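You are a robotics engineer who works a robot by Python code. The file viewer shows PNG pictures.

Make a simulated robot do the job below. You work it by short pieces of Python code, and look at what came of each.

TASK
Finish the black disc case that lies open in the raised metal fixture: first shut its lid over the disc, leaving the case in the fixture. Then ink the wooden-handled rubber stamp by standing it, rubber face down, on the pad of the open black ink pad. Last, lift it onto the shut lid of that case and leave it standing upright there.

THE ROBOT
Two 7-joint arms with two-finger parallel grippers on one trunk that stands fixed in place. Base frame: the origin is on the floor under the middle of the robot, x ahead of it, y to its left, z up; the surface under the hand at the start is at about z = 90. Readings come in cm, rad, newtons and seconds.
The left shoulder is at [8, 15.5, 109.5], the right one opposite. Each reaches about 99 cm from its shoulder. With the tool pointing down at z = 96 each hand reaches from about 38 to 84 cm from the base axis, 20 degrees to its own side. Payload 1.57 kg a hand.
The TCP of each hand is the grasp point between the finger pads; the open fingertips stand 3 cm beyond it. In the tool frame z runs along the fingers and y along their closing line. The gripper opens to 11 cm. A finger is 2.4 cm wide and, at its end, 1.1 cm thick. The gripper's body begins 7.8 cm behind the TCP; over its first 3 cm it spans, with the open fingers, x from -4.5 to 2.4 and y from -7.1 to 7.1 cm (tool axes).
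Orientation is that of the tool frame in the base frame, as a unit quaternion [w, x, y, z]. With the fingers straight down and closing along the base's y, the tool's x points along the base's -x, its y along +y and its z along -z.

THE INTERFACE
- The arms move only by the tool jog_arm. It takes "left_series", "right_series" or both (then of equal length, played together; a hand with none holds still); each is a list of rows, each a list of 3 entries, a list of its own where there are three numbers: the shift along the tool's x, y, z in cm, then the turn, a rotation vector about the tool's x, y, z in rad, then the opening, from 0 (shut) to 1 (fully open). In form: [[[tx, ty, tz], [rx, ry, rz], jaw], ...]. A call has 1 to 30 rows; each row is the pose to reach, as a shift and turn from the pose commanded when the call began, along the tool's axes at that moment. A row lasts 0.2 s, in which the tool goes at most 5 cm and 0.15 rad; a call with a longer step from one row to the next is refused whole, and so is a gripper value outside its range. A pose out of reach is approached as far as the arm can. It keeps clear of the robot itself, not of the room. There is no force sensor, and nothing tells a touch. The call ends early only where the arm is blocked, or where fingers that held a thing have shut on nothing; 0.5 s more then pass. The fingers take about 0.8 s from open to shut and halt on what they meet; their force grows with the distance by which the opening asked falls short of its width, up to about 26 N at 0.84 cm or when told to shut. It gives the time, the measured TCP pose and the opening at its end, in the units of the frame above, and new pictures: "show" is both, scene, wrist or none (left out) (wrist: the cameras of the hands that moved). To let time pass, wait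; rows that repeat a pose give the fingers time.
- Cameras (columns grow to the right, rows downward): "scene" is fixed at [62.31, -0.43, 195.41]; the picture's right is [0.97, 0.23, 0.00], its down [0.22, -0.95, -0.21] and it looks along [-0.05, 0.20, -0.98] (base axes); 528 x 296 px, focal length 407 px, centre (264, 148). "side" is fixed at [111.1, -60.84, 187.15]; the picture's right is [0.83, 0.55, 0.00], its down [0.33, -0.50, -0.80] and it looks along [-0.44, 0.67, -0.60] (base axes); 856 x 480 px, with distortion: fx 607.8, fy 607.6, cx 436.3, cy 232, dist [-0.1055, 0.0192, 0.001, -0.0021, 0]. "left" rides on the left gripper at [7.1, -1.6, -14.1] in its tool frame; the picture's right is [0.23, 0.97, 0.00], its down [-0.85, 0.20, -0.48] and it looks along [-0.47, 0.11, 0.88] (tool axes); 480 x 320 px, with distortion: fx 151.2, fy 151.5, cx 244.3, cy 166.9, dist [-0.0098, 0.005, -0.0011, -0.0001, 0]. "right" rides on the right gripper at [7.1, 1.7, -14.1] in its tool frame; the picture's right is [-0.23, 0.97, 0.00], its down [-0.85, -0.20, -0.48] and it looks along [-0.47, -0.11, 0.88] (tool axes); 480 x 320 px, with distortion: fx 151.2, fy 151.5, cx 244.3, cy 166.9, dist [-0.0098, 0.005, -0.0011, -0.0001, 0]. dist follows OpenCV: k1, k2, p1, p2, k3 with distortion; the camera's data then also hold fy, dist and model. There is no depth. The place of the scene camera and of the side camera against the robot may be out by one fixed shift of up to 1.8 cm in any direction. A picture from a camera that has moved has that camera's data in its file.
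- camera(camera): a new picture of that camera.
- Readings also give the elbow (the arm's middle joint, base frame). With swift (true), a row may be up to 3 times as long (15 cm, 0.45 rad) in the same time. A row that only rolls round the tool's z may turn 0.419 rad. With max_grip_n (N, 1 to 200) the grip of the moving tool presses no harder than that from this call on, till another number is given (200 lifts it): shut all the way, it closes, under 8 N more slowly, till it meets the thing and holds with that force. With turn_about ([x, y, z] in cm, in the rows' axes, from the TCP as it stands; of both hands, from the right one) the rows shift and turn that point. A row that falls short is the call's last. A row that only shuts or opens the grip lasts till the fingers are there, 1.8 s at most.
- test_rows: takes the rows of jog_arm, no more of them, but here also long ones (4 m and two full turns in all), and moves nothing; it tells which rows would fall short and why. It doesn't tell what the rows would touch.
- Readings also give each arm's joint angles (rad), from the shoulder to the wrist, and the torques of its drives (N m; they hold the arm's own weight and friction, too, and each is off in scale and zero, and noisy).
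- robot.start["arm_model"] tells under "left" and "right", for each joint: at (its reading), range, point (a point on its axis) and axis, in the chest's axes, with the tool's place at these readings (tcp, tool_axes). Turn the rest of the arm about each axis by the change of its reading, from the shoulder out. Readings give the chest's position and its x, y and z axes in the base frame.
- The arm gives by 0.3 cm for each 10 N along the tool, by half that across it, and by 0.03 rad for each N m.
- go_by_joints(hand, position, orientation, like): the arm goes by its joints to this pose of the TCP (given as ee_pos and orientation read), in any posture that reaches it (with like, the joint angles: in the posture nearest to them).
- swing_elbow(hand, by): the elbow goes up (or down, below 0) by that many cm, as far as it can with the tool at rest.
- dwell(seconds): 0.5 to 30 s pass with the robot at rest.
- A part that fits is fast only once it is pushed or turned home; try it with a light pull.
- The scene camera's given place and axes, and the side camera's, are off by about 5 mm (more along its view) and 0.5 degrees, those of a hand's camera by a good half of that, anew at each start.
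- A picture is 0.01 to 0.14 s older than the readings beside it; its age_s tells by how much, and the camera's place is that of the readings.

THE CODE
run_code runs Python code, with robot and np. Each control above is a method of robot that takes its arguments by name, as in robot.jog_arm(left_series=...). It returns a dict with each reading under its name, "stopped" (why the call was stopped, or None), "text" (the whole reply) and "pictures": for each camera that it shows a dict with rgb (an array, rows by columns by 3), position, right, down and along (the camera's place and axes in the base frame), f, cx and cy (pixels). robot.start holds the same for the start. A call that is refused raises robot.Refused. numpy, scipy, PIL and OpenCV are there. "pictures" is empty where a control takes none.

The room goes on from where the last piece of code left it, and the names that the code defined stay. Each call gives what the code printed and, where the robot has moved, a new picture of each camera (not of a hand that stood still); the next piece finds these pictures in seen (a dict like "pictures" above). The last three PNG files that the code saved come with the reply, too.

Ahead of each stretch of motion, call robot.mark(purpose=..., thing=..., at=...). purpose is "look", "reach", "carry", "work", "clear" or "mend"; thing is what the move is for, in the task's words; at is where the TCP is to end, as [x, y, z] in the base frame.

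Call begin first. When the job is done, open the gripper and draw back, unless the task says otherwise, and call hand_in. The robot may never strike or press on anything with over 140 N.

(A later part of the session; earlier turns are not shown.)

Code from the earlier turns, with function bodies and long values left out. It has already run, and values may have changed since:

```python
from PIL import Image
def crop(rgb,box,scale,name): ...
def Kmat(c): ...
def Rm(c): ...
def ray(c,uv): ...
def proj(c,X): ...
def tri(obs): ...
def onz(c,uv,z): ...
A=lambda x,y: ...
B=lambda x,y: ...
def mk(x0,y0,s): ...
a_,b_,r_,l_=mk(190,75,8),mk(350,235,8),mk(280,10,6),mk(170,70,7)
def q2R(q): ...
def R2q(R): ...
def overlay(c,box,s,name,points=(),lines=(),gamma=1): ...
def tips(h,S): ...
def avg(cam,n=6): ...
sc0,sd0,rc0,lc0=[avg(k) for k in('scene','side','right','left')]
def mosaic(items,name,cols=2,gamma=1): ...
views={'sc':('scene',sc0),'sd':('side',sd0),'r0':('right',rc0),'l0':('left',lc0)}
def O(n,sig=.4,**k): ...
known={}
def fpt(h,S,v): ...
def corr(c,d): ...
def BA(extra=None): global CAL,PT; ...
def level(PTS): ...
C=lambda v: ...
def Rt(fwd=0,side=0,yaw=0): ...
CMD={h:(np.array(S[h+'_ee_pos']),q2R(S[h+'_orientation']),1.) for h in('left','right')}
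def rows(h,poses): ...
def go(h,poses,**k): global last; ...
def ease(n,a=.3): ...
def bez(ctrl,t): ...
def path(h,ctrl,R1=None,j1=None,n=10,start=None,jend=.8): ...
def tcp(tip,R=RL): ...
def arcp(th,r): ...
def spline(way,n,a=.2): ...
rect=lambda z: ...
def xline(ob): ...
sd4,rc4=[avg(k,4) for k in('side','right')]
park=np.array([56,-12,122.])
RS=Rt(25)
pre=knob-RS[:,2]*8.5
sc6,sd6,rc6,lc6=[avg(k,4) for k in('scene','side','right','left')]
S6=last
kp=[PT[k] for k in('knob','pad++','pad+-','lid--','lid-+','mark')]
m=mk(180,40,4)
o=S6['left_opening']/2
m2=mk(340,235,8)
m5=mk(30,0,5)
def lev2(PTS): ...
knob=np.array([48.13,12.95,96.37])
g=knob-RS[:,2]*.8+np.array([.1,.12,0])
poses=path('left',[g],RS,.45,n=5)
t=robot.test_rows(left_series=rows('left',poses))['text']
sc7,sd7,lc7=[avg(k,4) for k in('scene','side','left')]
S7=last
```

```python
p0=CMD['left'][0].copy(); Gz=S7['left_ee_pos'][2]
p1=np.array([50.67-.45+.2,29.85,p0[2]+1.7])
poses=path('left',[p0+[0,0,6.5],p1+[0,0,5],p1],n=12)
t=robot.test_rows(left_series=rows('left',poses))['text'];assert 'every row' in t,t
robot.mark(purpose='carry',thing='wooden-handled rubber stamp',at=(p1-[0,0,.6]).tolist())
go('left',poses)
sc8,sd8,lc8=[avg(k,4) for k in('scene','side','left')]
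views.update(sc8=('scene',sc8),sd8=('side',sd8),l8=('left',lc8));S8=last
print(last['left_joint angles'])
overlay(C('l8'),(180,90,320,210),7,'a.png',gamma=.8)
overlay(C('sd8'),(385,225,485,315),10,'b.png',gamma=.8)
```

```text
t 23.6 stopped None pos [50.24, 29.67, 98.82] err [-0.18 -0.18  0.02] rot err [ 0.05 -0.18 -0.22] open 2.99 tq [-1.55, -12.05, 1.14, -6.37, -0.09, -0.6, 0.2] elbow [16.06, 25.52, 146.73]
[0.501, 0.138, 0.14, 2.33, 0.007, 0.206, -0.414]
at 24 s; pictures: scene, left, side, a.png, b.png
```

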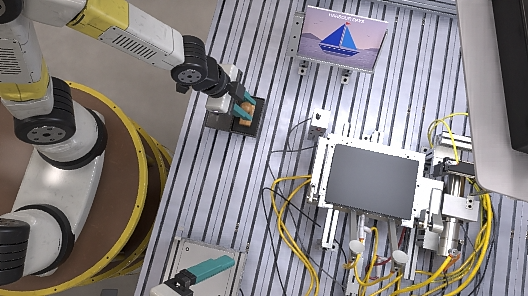

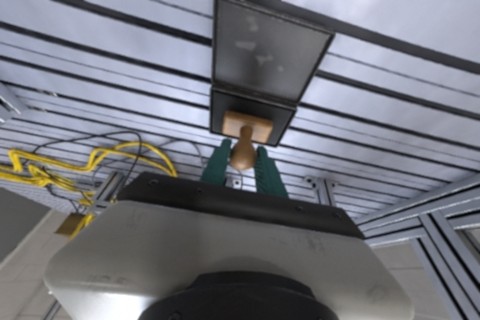

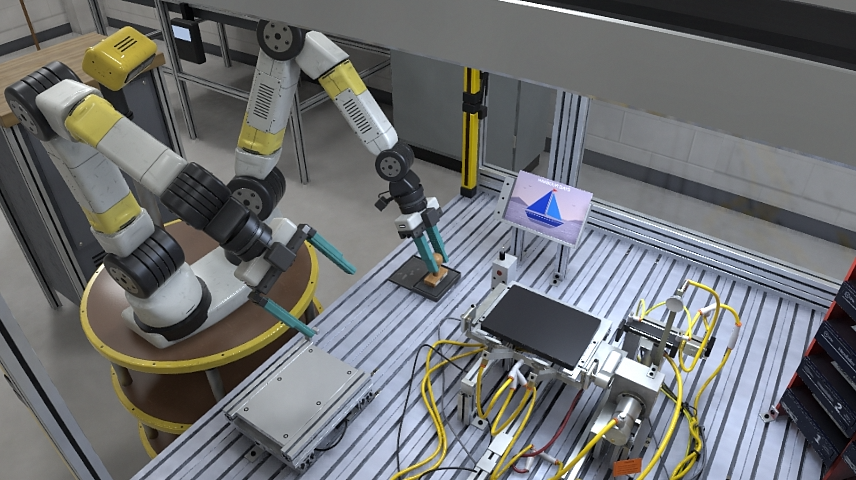

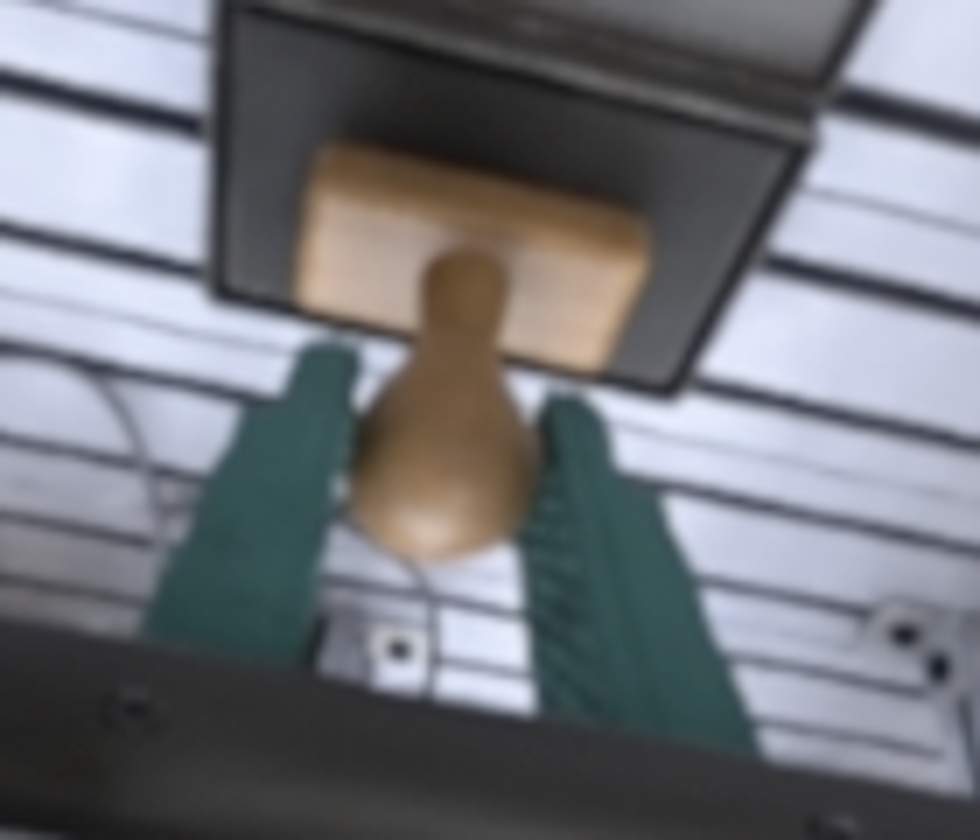

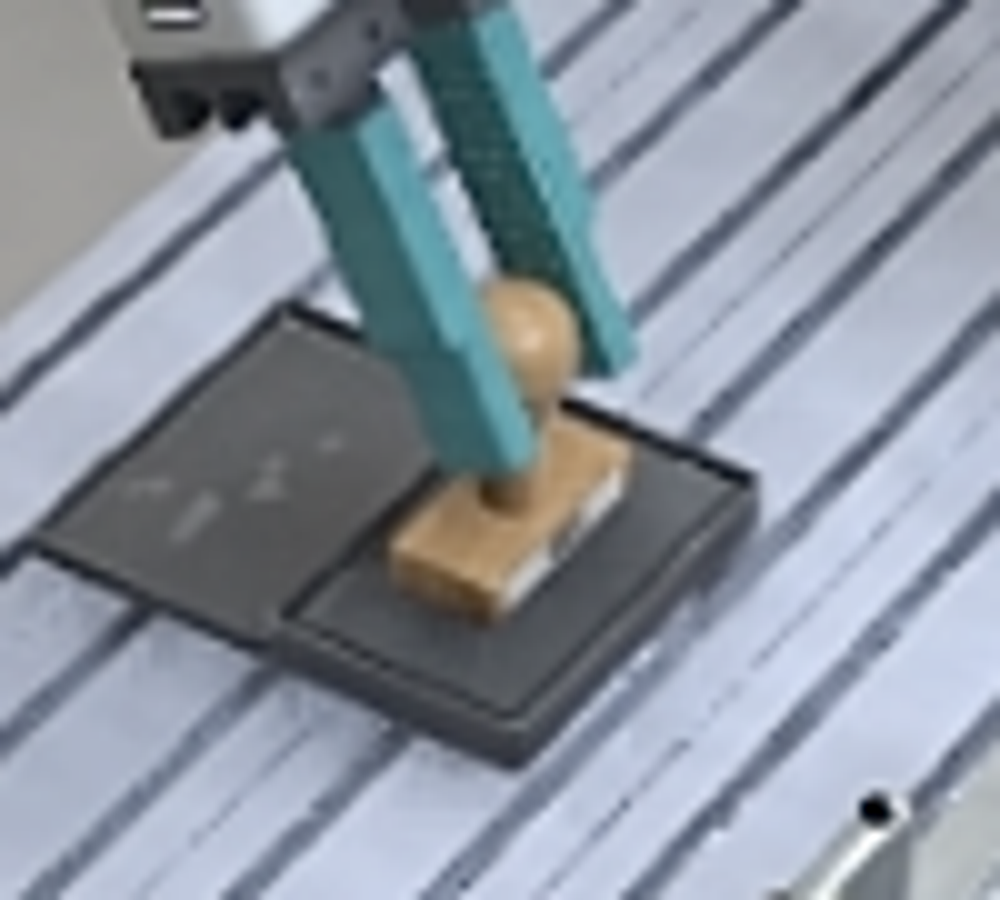

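```python
p2=CMD['left'][0]+[0,0,-.85]
robot.mark(purpose='work',thing='rubber stamp on the ink pad',at=p2.tolist())
go('left',path('left',[p2],n=3))
sd9,lc9=[avg(k,4) for k in('side','left')]
views.update(sd9=('side',sd9),l9=('left',lc9));S9=last
overlay(C('l9'),(180,90,320,210),7,'a.png',gamma=.8)
overlay(C('sd9'),(385,225,485,315),10,'b.png',gamma=.8)
```

```text
t 24.5 stopped None pos [50.35, 29.78, 98.52] err [-0.07 -0.07  0.57] rot err [ 0.05 -0.65 -0.22] open 2.99 tq [0.0, -5.57, 0.81, -2.28, -0.3, 0.59, 0.13] elbow [16.94, 25.79, 146.48]
at 25 s; pictures: scene, left, side, a.png, b.png
```

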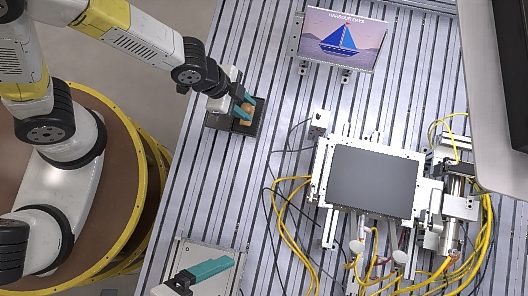

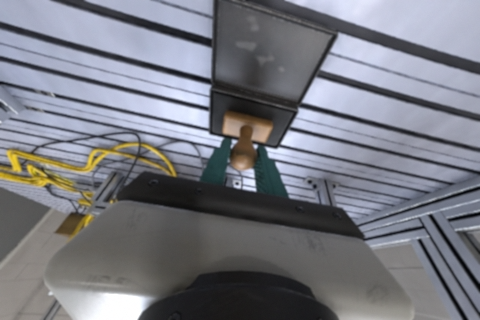

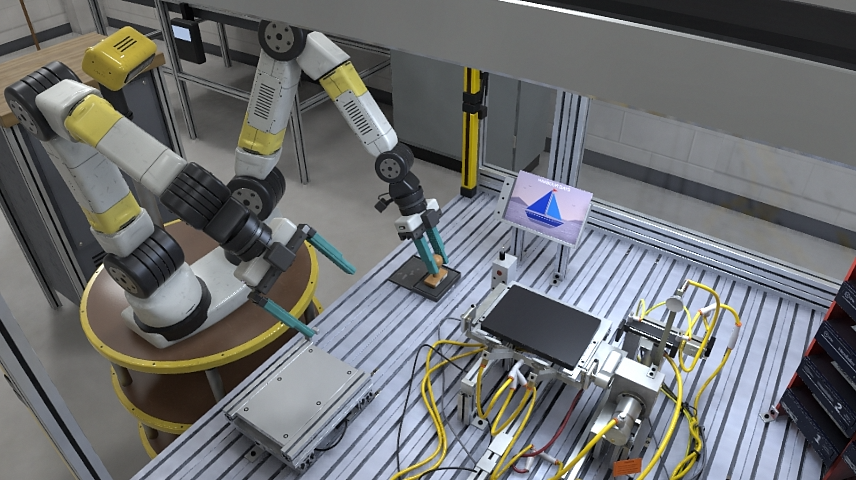

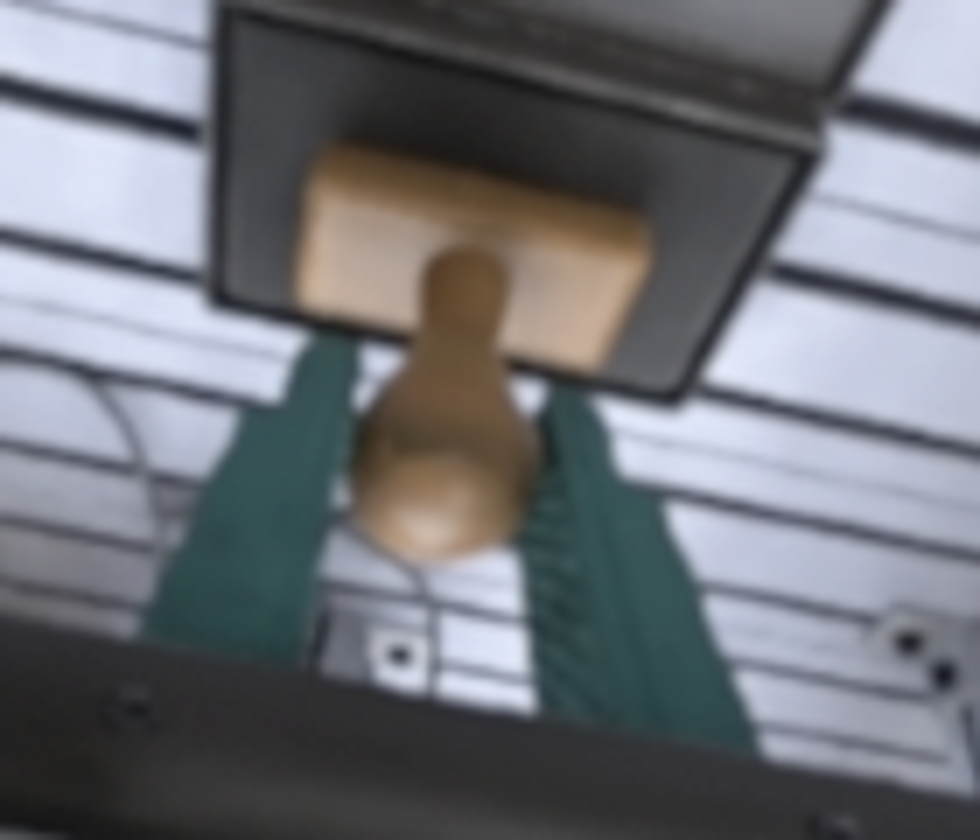

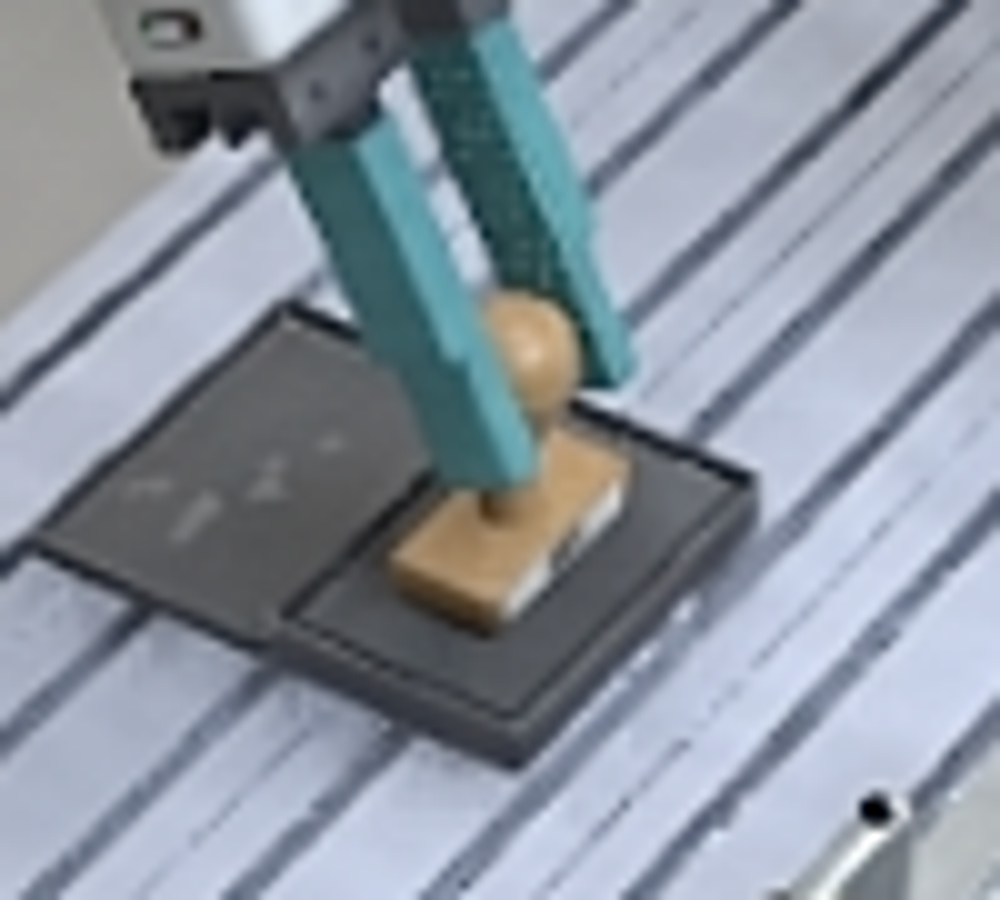

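```python
p3=CMD['left'][0]+[0.05,0,.5]
robot.mark(purpose='work',thing='rubber stamp standing on the ink pad',at=p3.tolist())
go('left',[(p3,RS,0.),(p3,RS,.55)])
last=robot.dwell(seconds=1.5)
sc10,sd10,lc10=[avg(k,4) for k in('scene','side','left')]
views.update(sc10=('scene',sc10),sd10=('side',sd10),l10=('left',lc10));S10=last
overlay(C('l10'),(180,90,320,210),7,'a.png',gamma=.8)
overlay(C('sd10'),(385,225,485,315),10,'b.png',gamma=.8)
overlay(C('sd10'),(460,235,620,395),6,'c.png',lines=rect(106.1),points=[(82.5,16.9,106.1),(68.1,28.9,109.7)],gamma=.7)
```

```text
t 25.6 stopped None pos [50.2, 29.76, 98.48] err [-0.27 -0.09  0.03] rot err [-0.09 -0.07 -0.14] open 6.03 tq [-1.13, -12.53, 1.66, -6.62, 0.07, -0.41, 0.16] elbow [16.68, 25.69, 146.49]
at 27 s; pictures: scene, left, side, a.png, b.png, c.png
```

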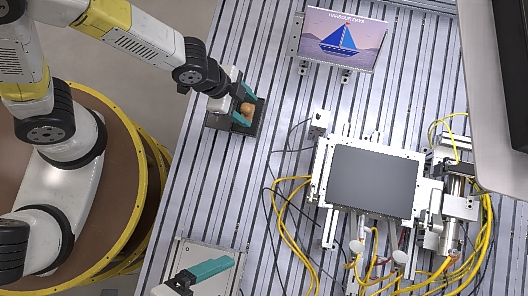

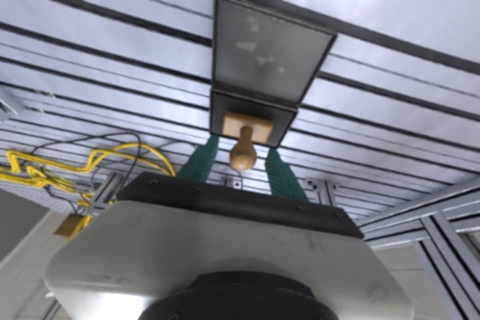

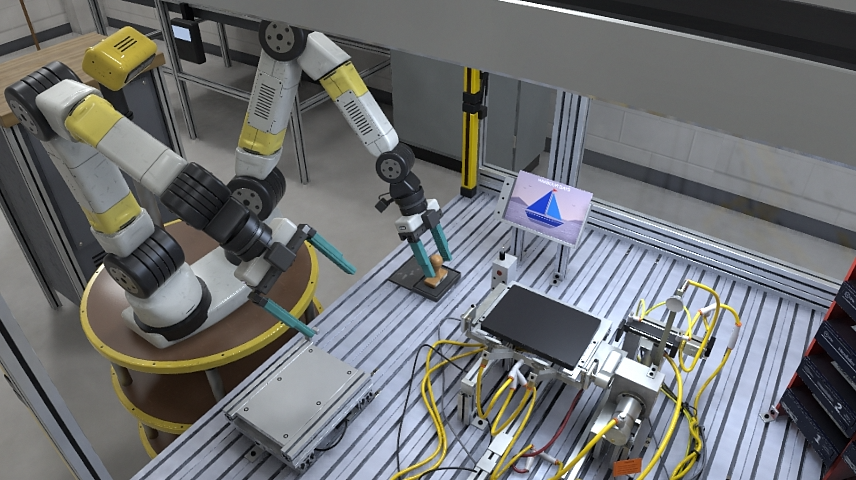

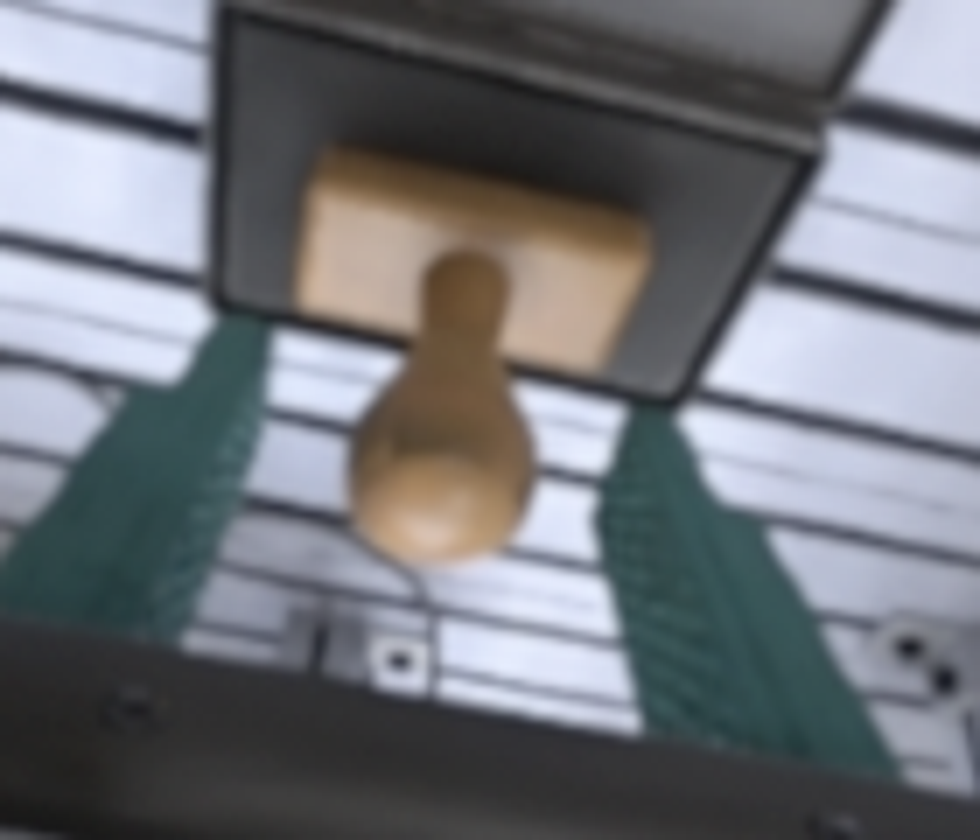

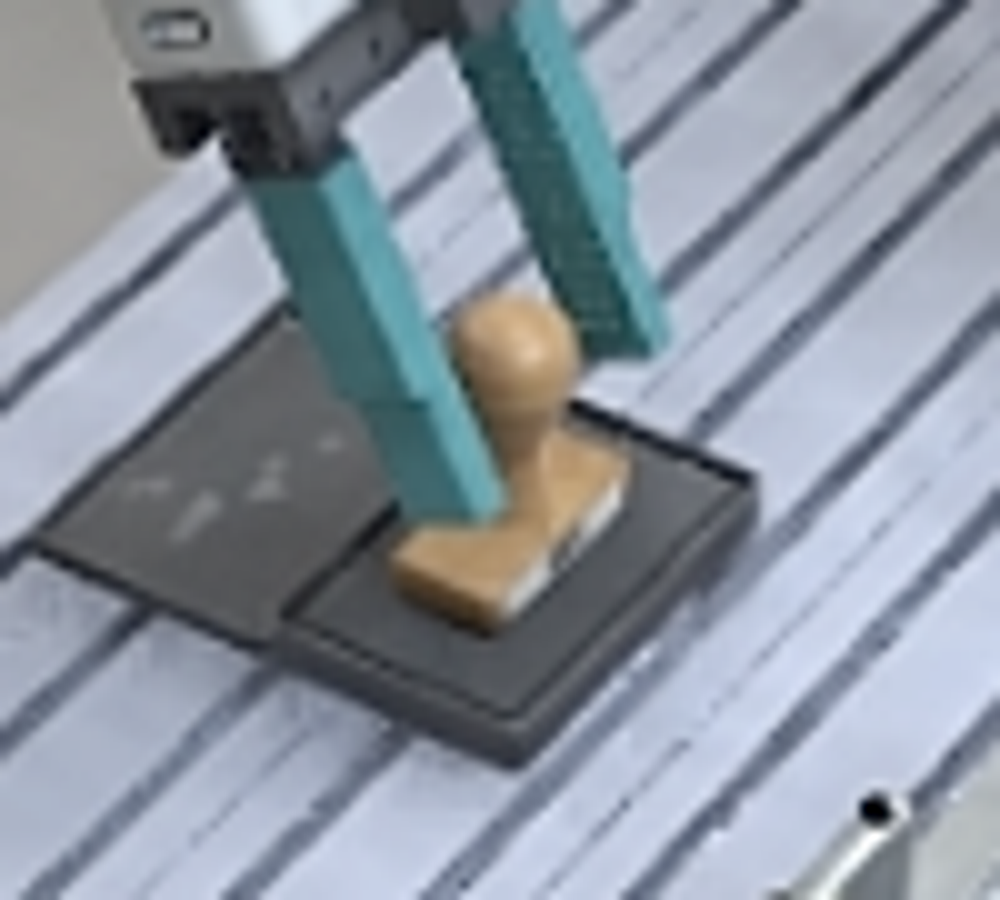

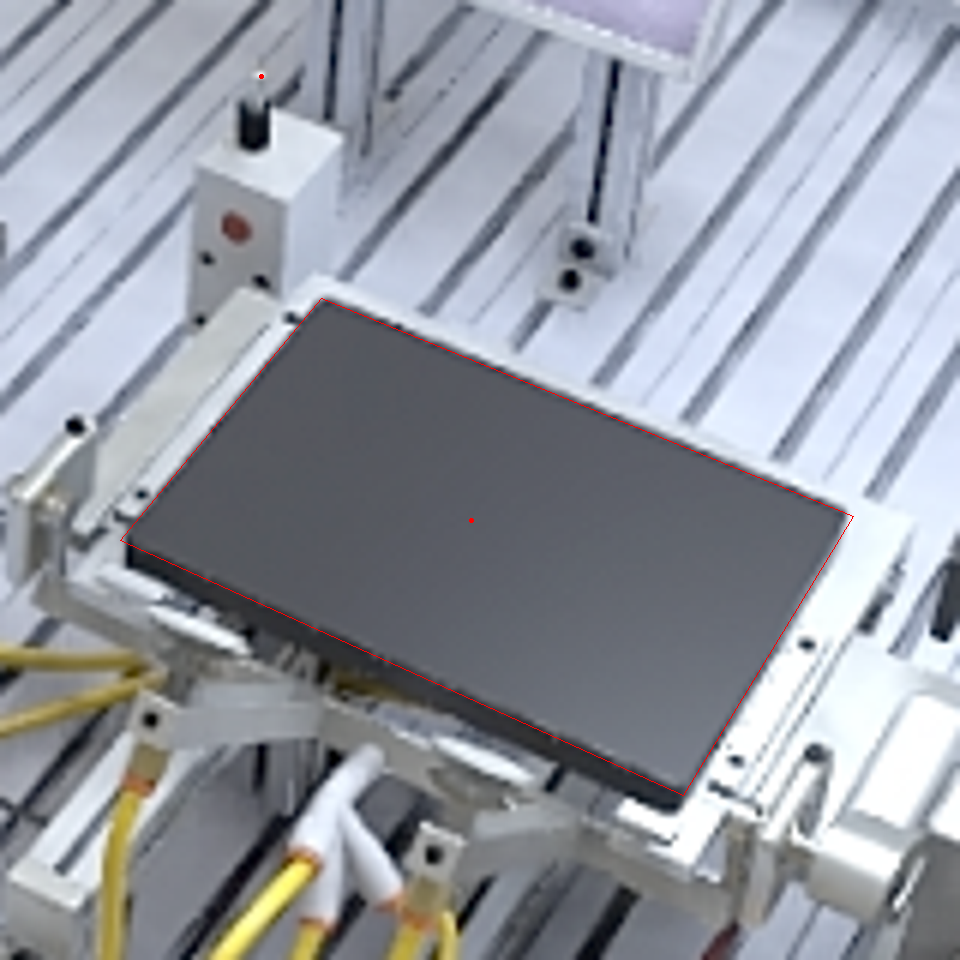

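```python
p0=CMD['left'][0].copy()
pe=np.array([82.6,17.0,113.7])
poses=path('left',[p0+[0,0,17],(58,19,122),(82.6,17,124),pe],j1=0.,n=17,start=(p0,RS,0.))
def boxd(p,lo,hi): return np.linalg.norm(np.maximum(0,np.maximum(np.array(lo)-(p+[2,3.2,0]),(p+[-1.2,-3.2,-7.1])-np.array(hi))))
d1=min(boxd(p,(66,25.5,90),(71.5,31.5,110)) for p,_,_ in poses); d2=min(boxd(p,(68,8,90),(73,26,107.2)) for p,_,_ in poses)
print('clearance switch',d1,'fixture',d2); assert d1>4 and d2>2
t=robot.test_rows(left_series=rows('left',poses))['text'];assert 'every row' in t,t
robot.mark(purpose='reach',thing='wooden-handled rubber stamp',at=p0.tolist())
go('left',[(p0,RS,0.)]);S11=last
assert 2.6<last['left_opening']<3.3
robot.mark(purpose='carry',thing='wooden-handled rubber stamp',at=(pe-[0,0,.55]).tolist())
go('left',poses)
sc12,sd12,lc12=[avg(k,4) for k in('scene','side','left')]
views.update(sc12=('scene',sc12),sd12=('side',sd12),l12=('left',lc12));S12=last
overlay(C('l12'),(130,20,370,210),5,'a.png',gamma=.8,lines=rect(106.1),points=[PT[k] for k in('s1','s2','s3','s4','s5','s6')])
overlay(C('sd12'),(470,255,610,385),7,'b.png',gamma=.8)
```

```text
clearance switch 1.9615410274594802 fixture 5.329823726744705
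Traceback (most recent call last):
  File "code20", line 7, in <module>
    print('clearance switch',d1,'fixture',d2); assert d1>4 and d2>2
                                                      ^^^^^^^^^^^^^
AssertionError
at 27 s; pictures: none, as the robot has not moved
```

```python
poses=path('left',[p0+[0,0,17],(52,15,125),(82.6,17,124),pe],j1=0.,n=17,start=(p0,RS,0.))
d1=min(boxd(p,(66,25.5,90),(71.5,31.5,110)) for p,_,_ in poses); d2=min(boxd(p,(68,8,90),(73,26,107.2)) for p,_,_ in poses)
print('clearance switch',d1,'fixture',d2); assert d1>4 and d2>2
t=robot.test_rows(left_series=rows('left',poses))['text'];assert 'every row' in t,t
robot.mark(purpose='reach',thing='wooden-handled rubber stamp',at=p0.tolist())
go('left',[(p0,RS,0.)]);S11=last
assert 2.6<last['left_opening']<3.3
robot.mark(purpose='carry',thing='wooden-handled rubber stamp',at=(pe-[0,0,.55]).tolist())
go('left',poses)
sc12,sd12,lc12=[avg(k,4) for k in('scene','side','left')]
views.update(sc12=('scene',sc12),sd12=('side',sd12),l12=('left',lc12));S12=last
overlay(C('l12'),(130,20,370,210),5,'a.png',gamma=.8,lines=rect(106.1),points=[PT[k] for k in('s1','s2','s3','s4','s5','s6')])
overlay(C('sd12'),(470,255,610,385),7,'b.png',gamma=.8)
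```

```text
clearance switch 4.471630905184874 fixture 6.079593004644444
t 29.0 stopped None pos [50.15, 29.79, 98.46] err [-0.32 -0.06  0.01] rot err [ 0.02 -0.29 -0.11] open 2.98 tq [-1.14, -12.2, 1.43, -5.81, 0.05, -0.32, 0.14] elbow [16.84, 25.81, 146.54]
t 32.9 stopped None pos [82.32, 16.9, 113.75] err [-0.28 -0.1   0.05] rot err [ 0.05 -0.07 -0.22] open 2.98 tq [-3.81, -24.74, 2.54, -9.03, -0.19, -0.58, 0.18] elbow [36.91, 21.06, 135.79]
at 33 s; pictures: scene, left, side, a.png, b.png
```

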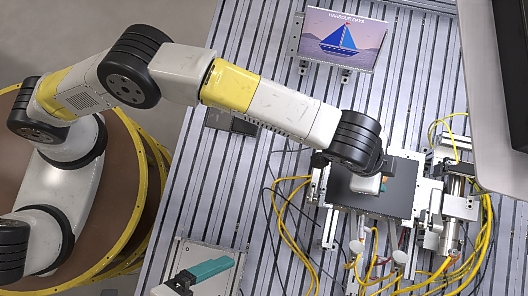

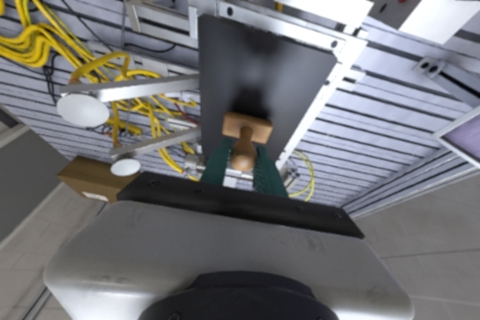

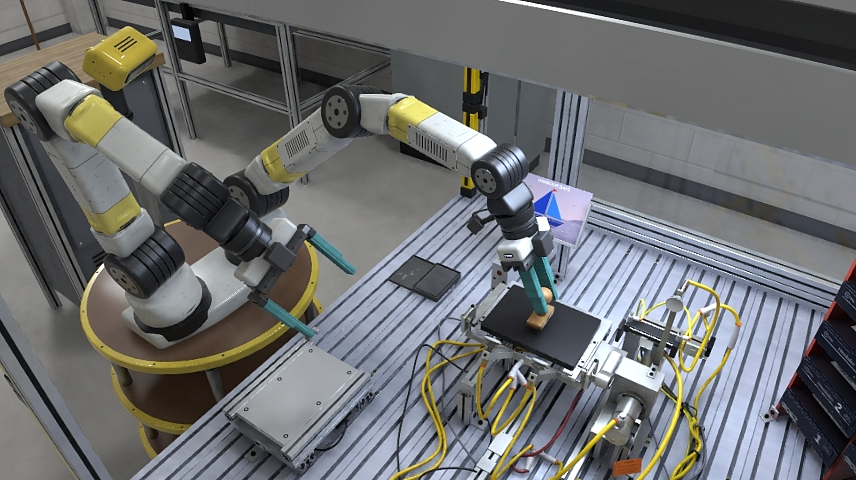

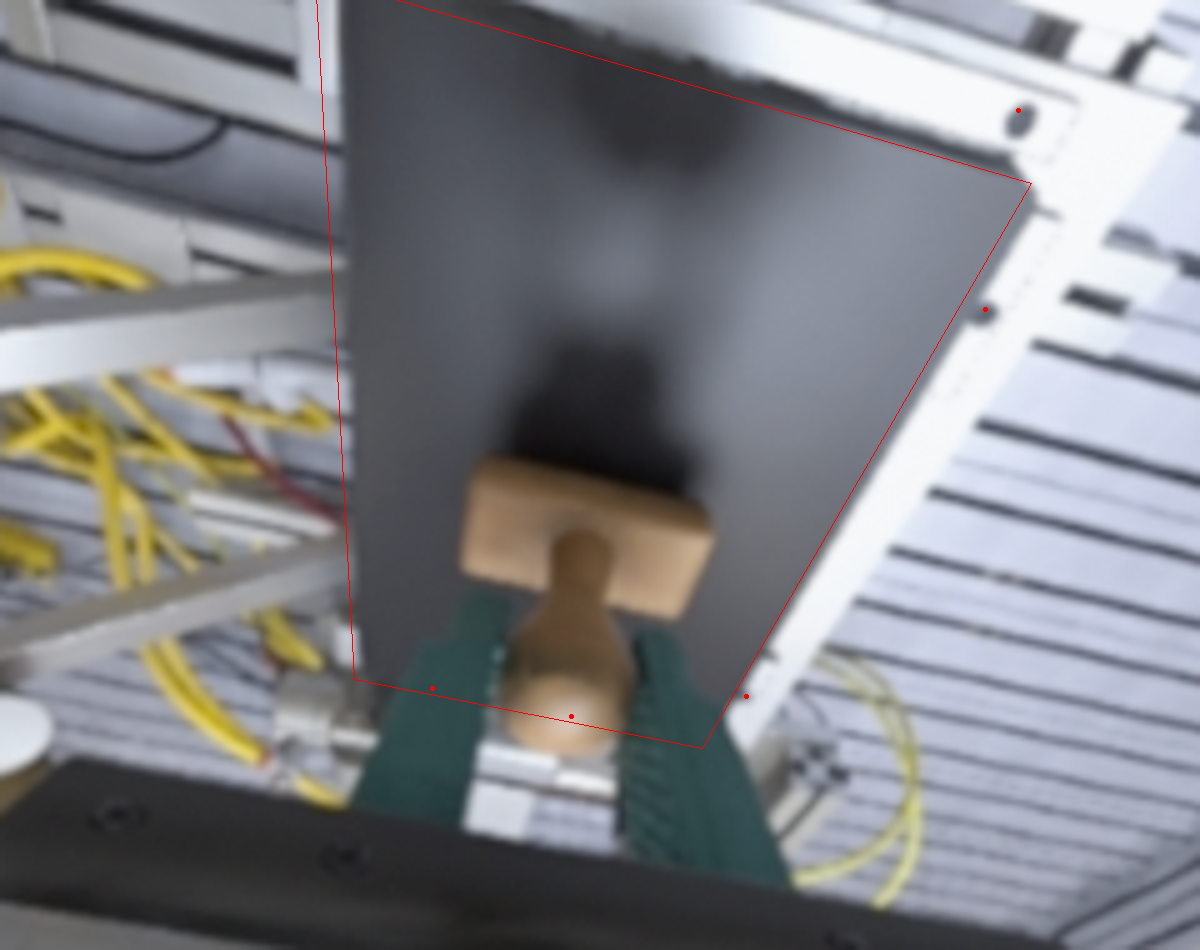

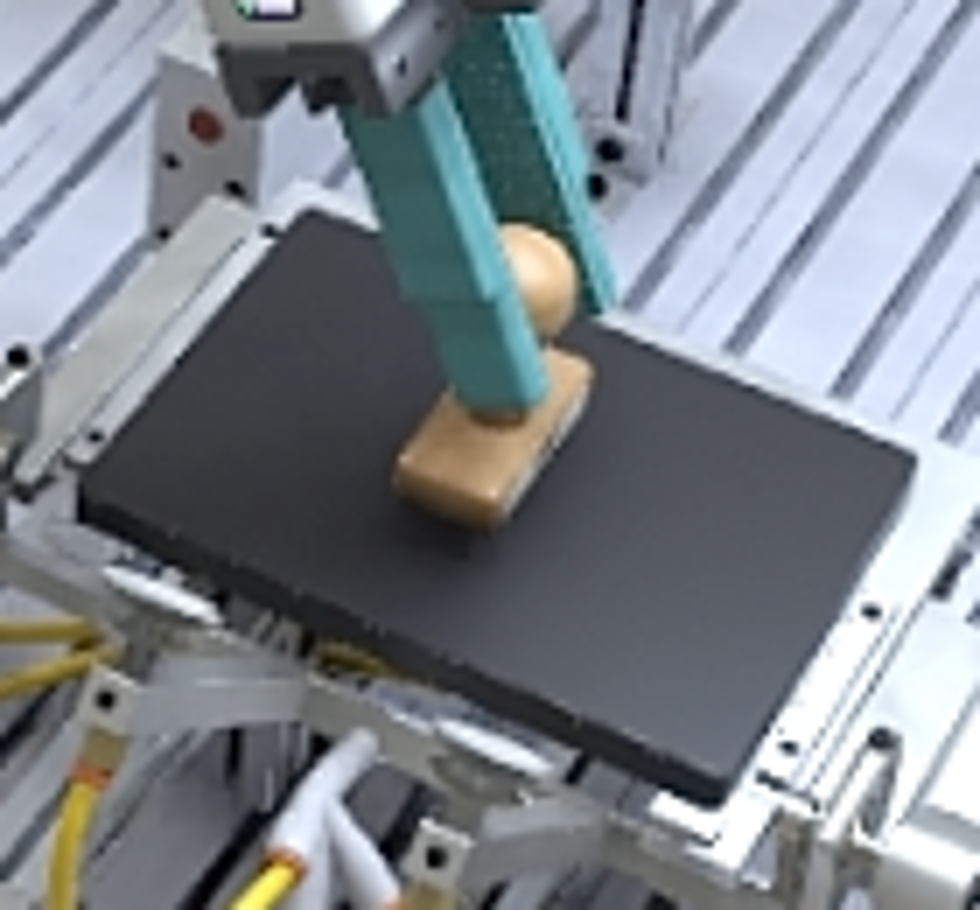

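```python
p2=CMD['left'][0]+[0,0,-.75]
robot.mark(purpose='carry',thing='wooden-handled rubber stamp',at=p2.tolist())
go('left',path('left',[p2],n=3))
sd13,lc13=[avg(k,4) for k in('side','left')]
views.update(sd13=('side',sd13),l13=('left',lc13));S13=last
overlay(C('sd13'),(510,275,580,345),12,'b.png',gamma=.7)
```

```text
t 33.8 stopped None pos [82.27, 16.9, 113.02] err [-0.33 -0.1   0.07] rot err [ 0.05 -0.07 -0.22] open 2.98 tq [-2.75, -22.83, 2.47, -8.97, -0.12, -0.47, 0.09] elbow [36.91, 21.06, 135.79]
at 34 s; pictures: scene, left, side, b.png
```

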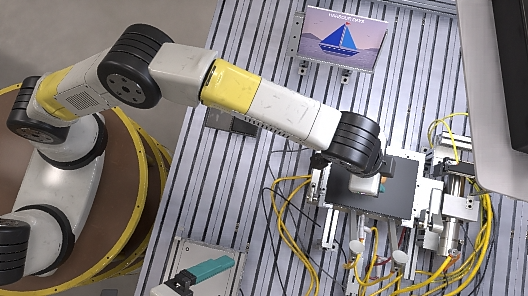

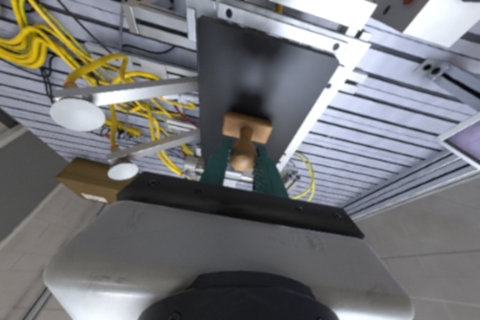

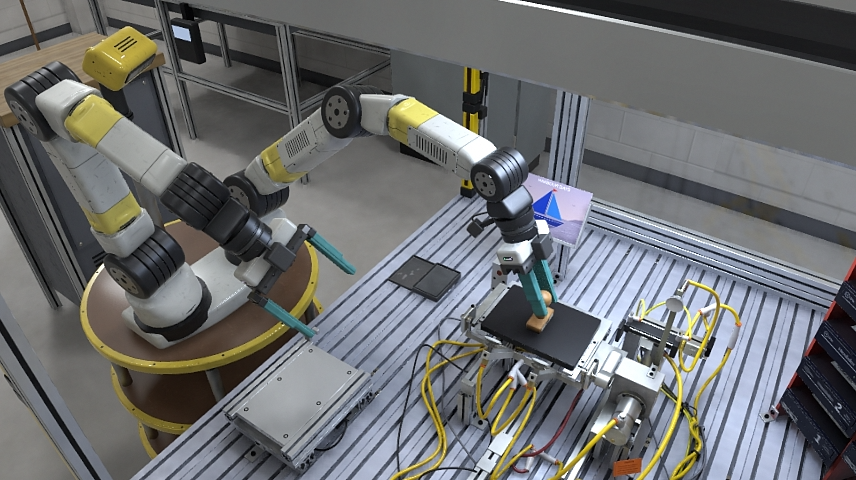

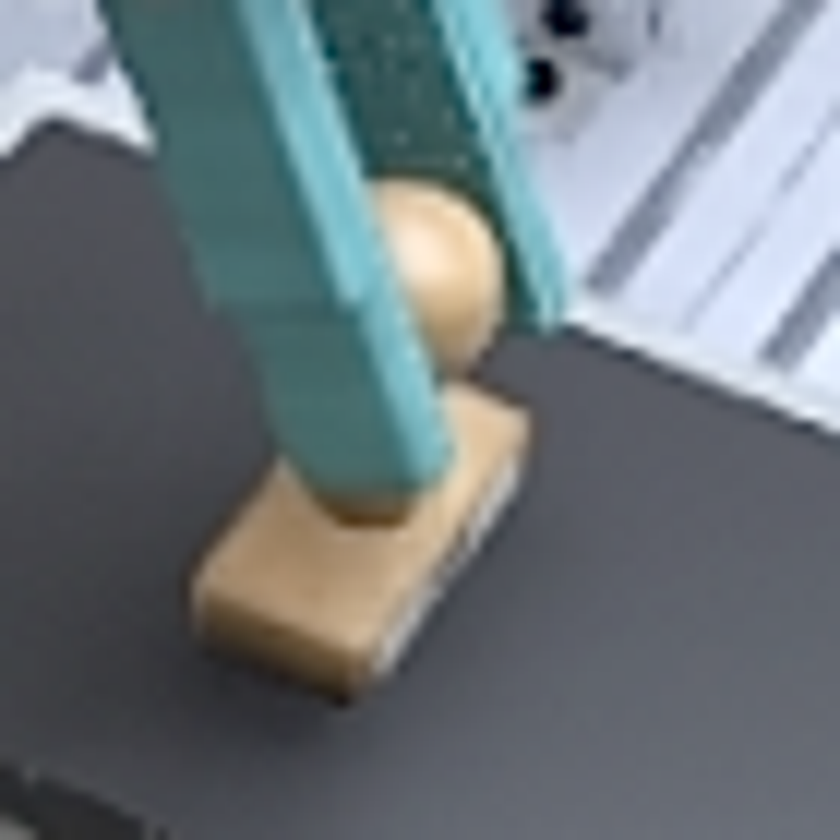

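```python
p2=CMD['left'][0]+[0,0,-.3]
robot.mark(purpose='carry',thing='wooden-handled rubber stamp',at=p2.tolist())
go('left',path('left',[p2],n=2))
sd14,lc14=[avg(k,4) for k in('side','left')]
views.update(sd14=('side',sd14),l14=('left',lc14));S14=last
```

```text
t 34.4 stopped None pos [82.3, 16.91, 113.0] err [-0.3  -0.09  0.35] rot err [ 0.05 -0.07 -0.22] open 2.98 tq [-3.66, -19.29, 1.92, -6.0, 0.01, -0.32, 0.16] elbow [36.91, 21.06, 135.79]
at 34 s; pictures: scene, side
```

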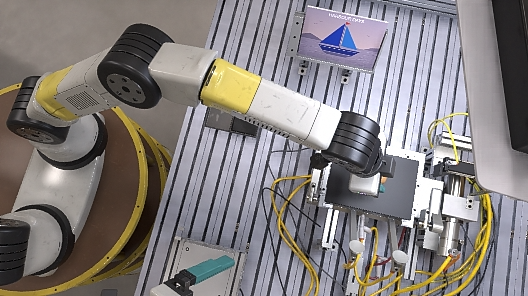

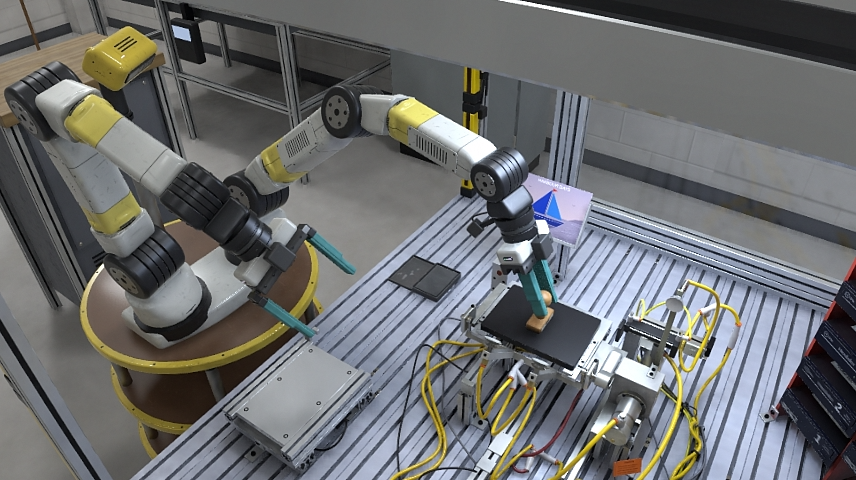

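```python
p0=CMD['left'][0].copy()
pe=np.array([68,19,126.])
poses=[(p0,RS,.65)]+path('left',[p0-RS[:,2]*9,pe],j1=1.,n=7,start=(p0,RS,.65))
t=robot.test_rows(left_series=rows('left',poses))['text'];assert 'every row' in t,t
robot.mark(purpose='clear',thing='wooden-handled rubber stamp',at=pe.tolist())
go('left',poses)
sc15,sd15,lc15=[avg(k,4) for k in('scene','side','left')]
views.update(sc15=('scene',sc15),sd15=('side',sd15),l15=('left',lc15))
overlay(C('sd15'),(380,235,630,395),5,'b.png',gamma=.8)
for c in(sd4,sd15): print(c['rgb'][309:323,594].mean(1).round())
Image.fromarray(np.clip(np.abs(sd15['rgb'].astype(int)-sd0['rgb'])*3,0,255).astype(np.uint8)).save('a.png')
```

```text
t 36.9 stopped None pos [67.71, 18.79, 125.95] err [-0.29 -0.21 -0.05] rot err [-0.11 -0.29 -0.02] open 10.93 tq [-2.8, -16.14, 1.93, -9.05, -0.11, -0.48, 0.19] elbow [22.53, 22.82, 145.66]
[236. 235. 231. 232. 225. 226. 232. 240.  91.  58.  67.  68.  67.  68.]
[237. 235. 232. 232. 227. 226. 233. 240.  91.  58.  67.  68.  69.  69.]
at 37 s; pictures: scene, left, side, b.png, a.png
```

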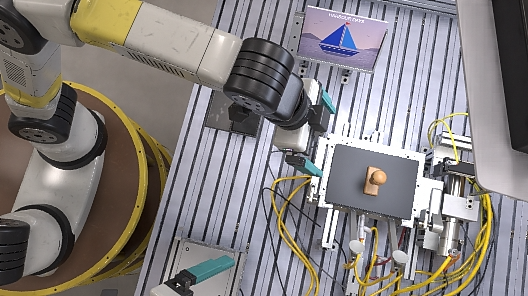

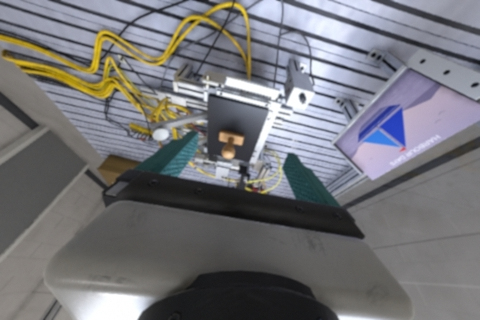

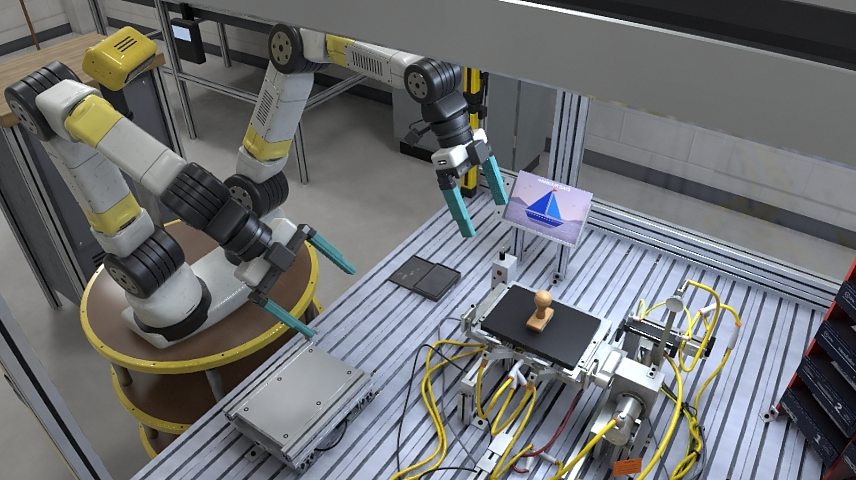

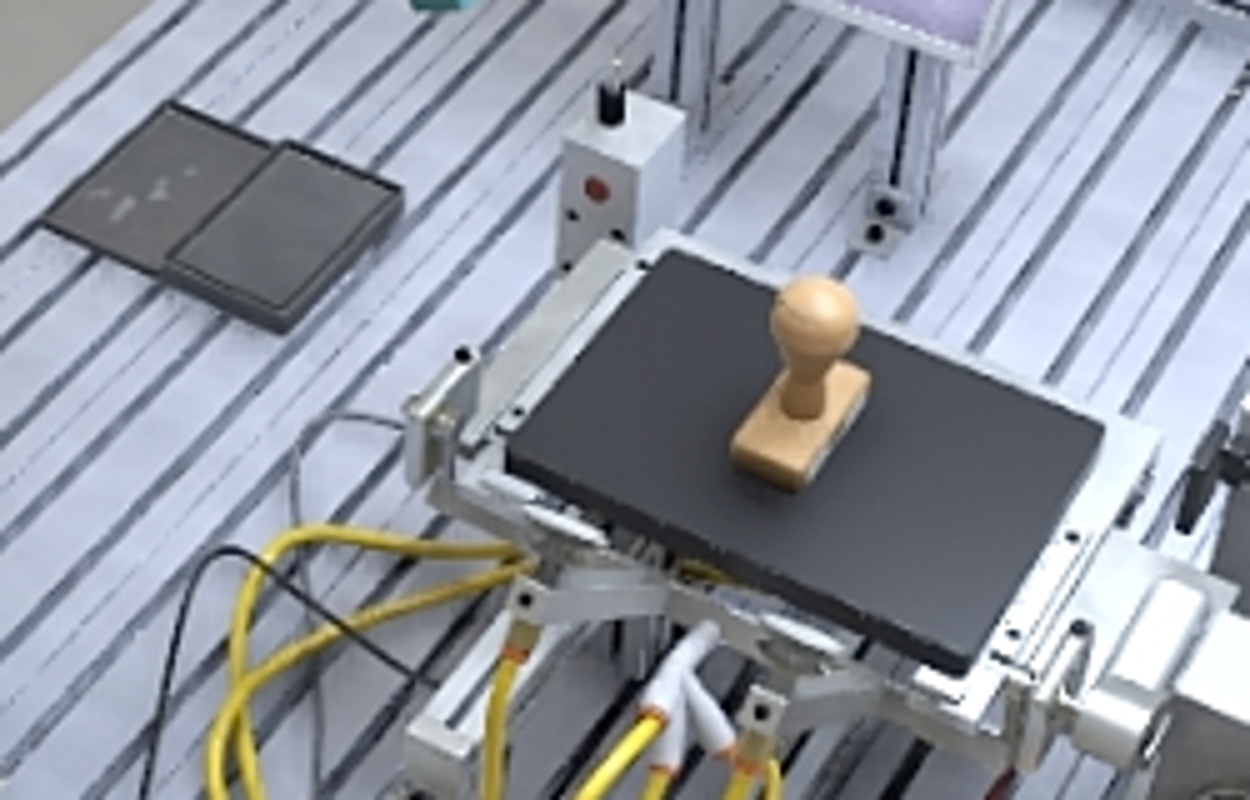

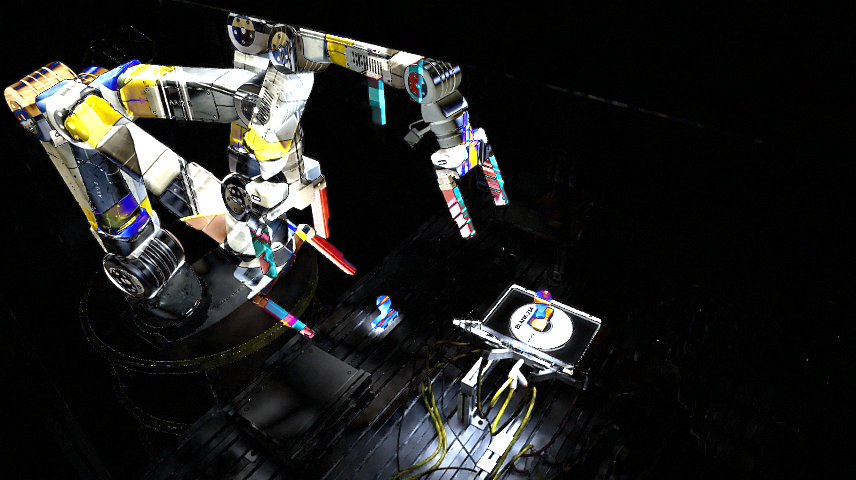

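Request:
hand_in()

```text
Handed in.
```

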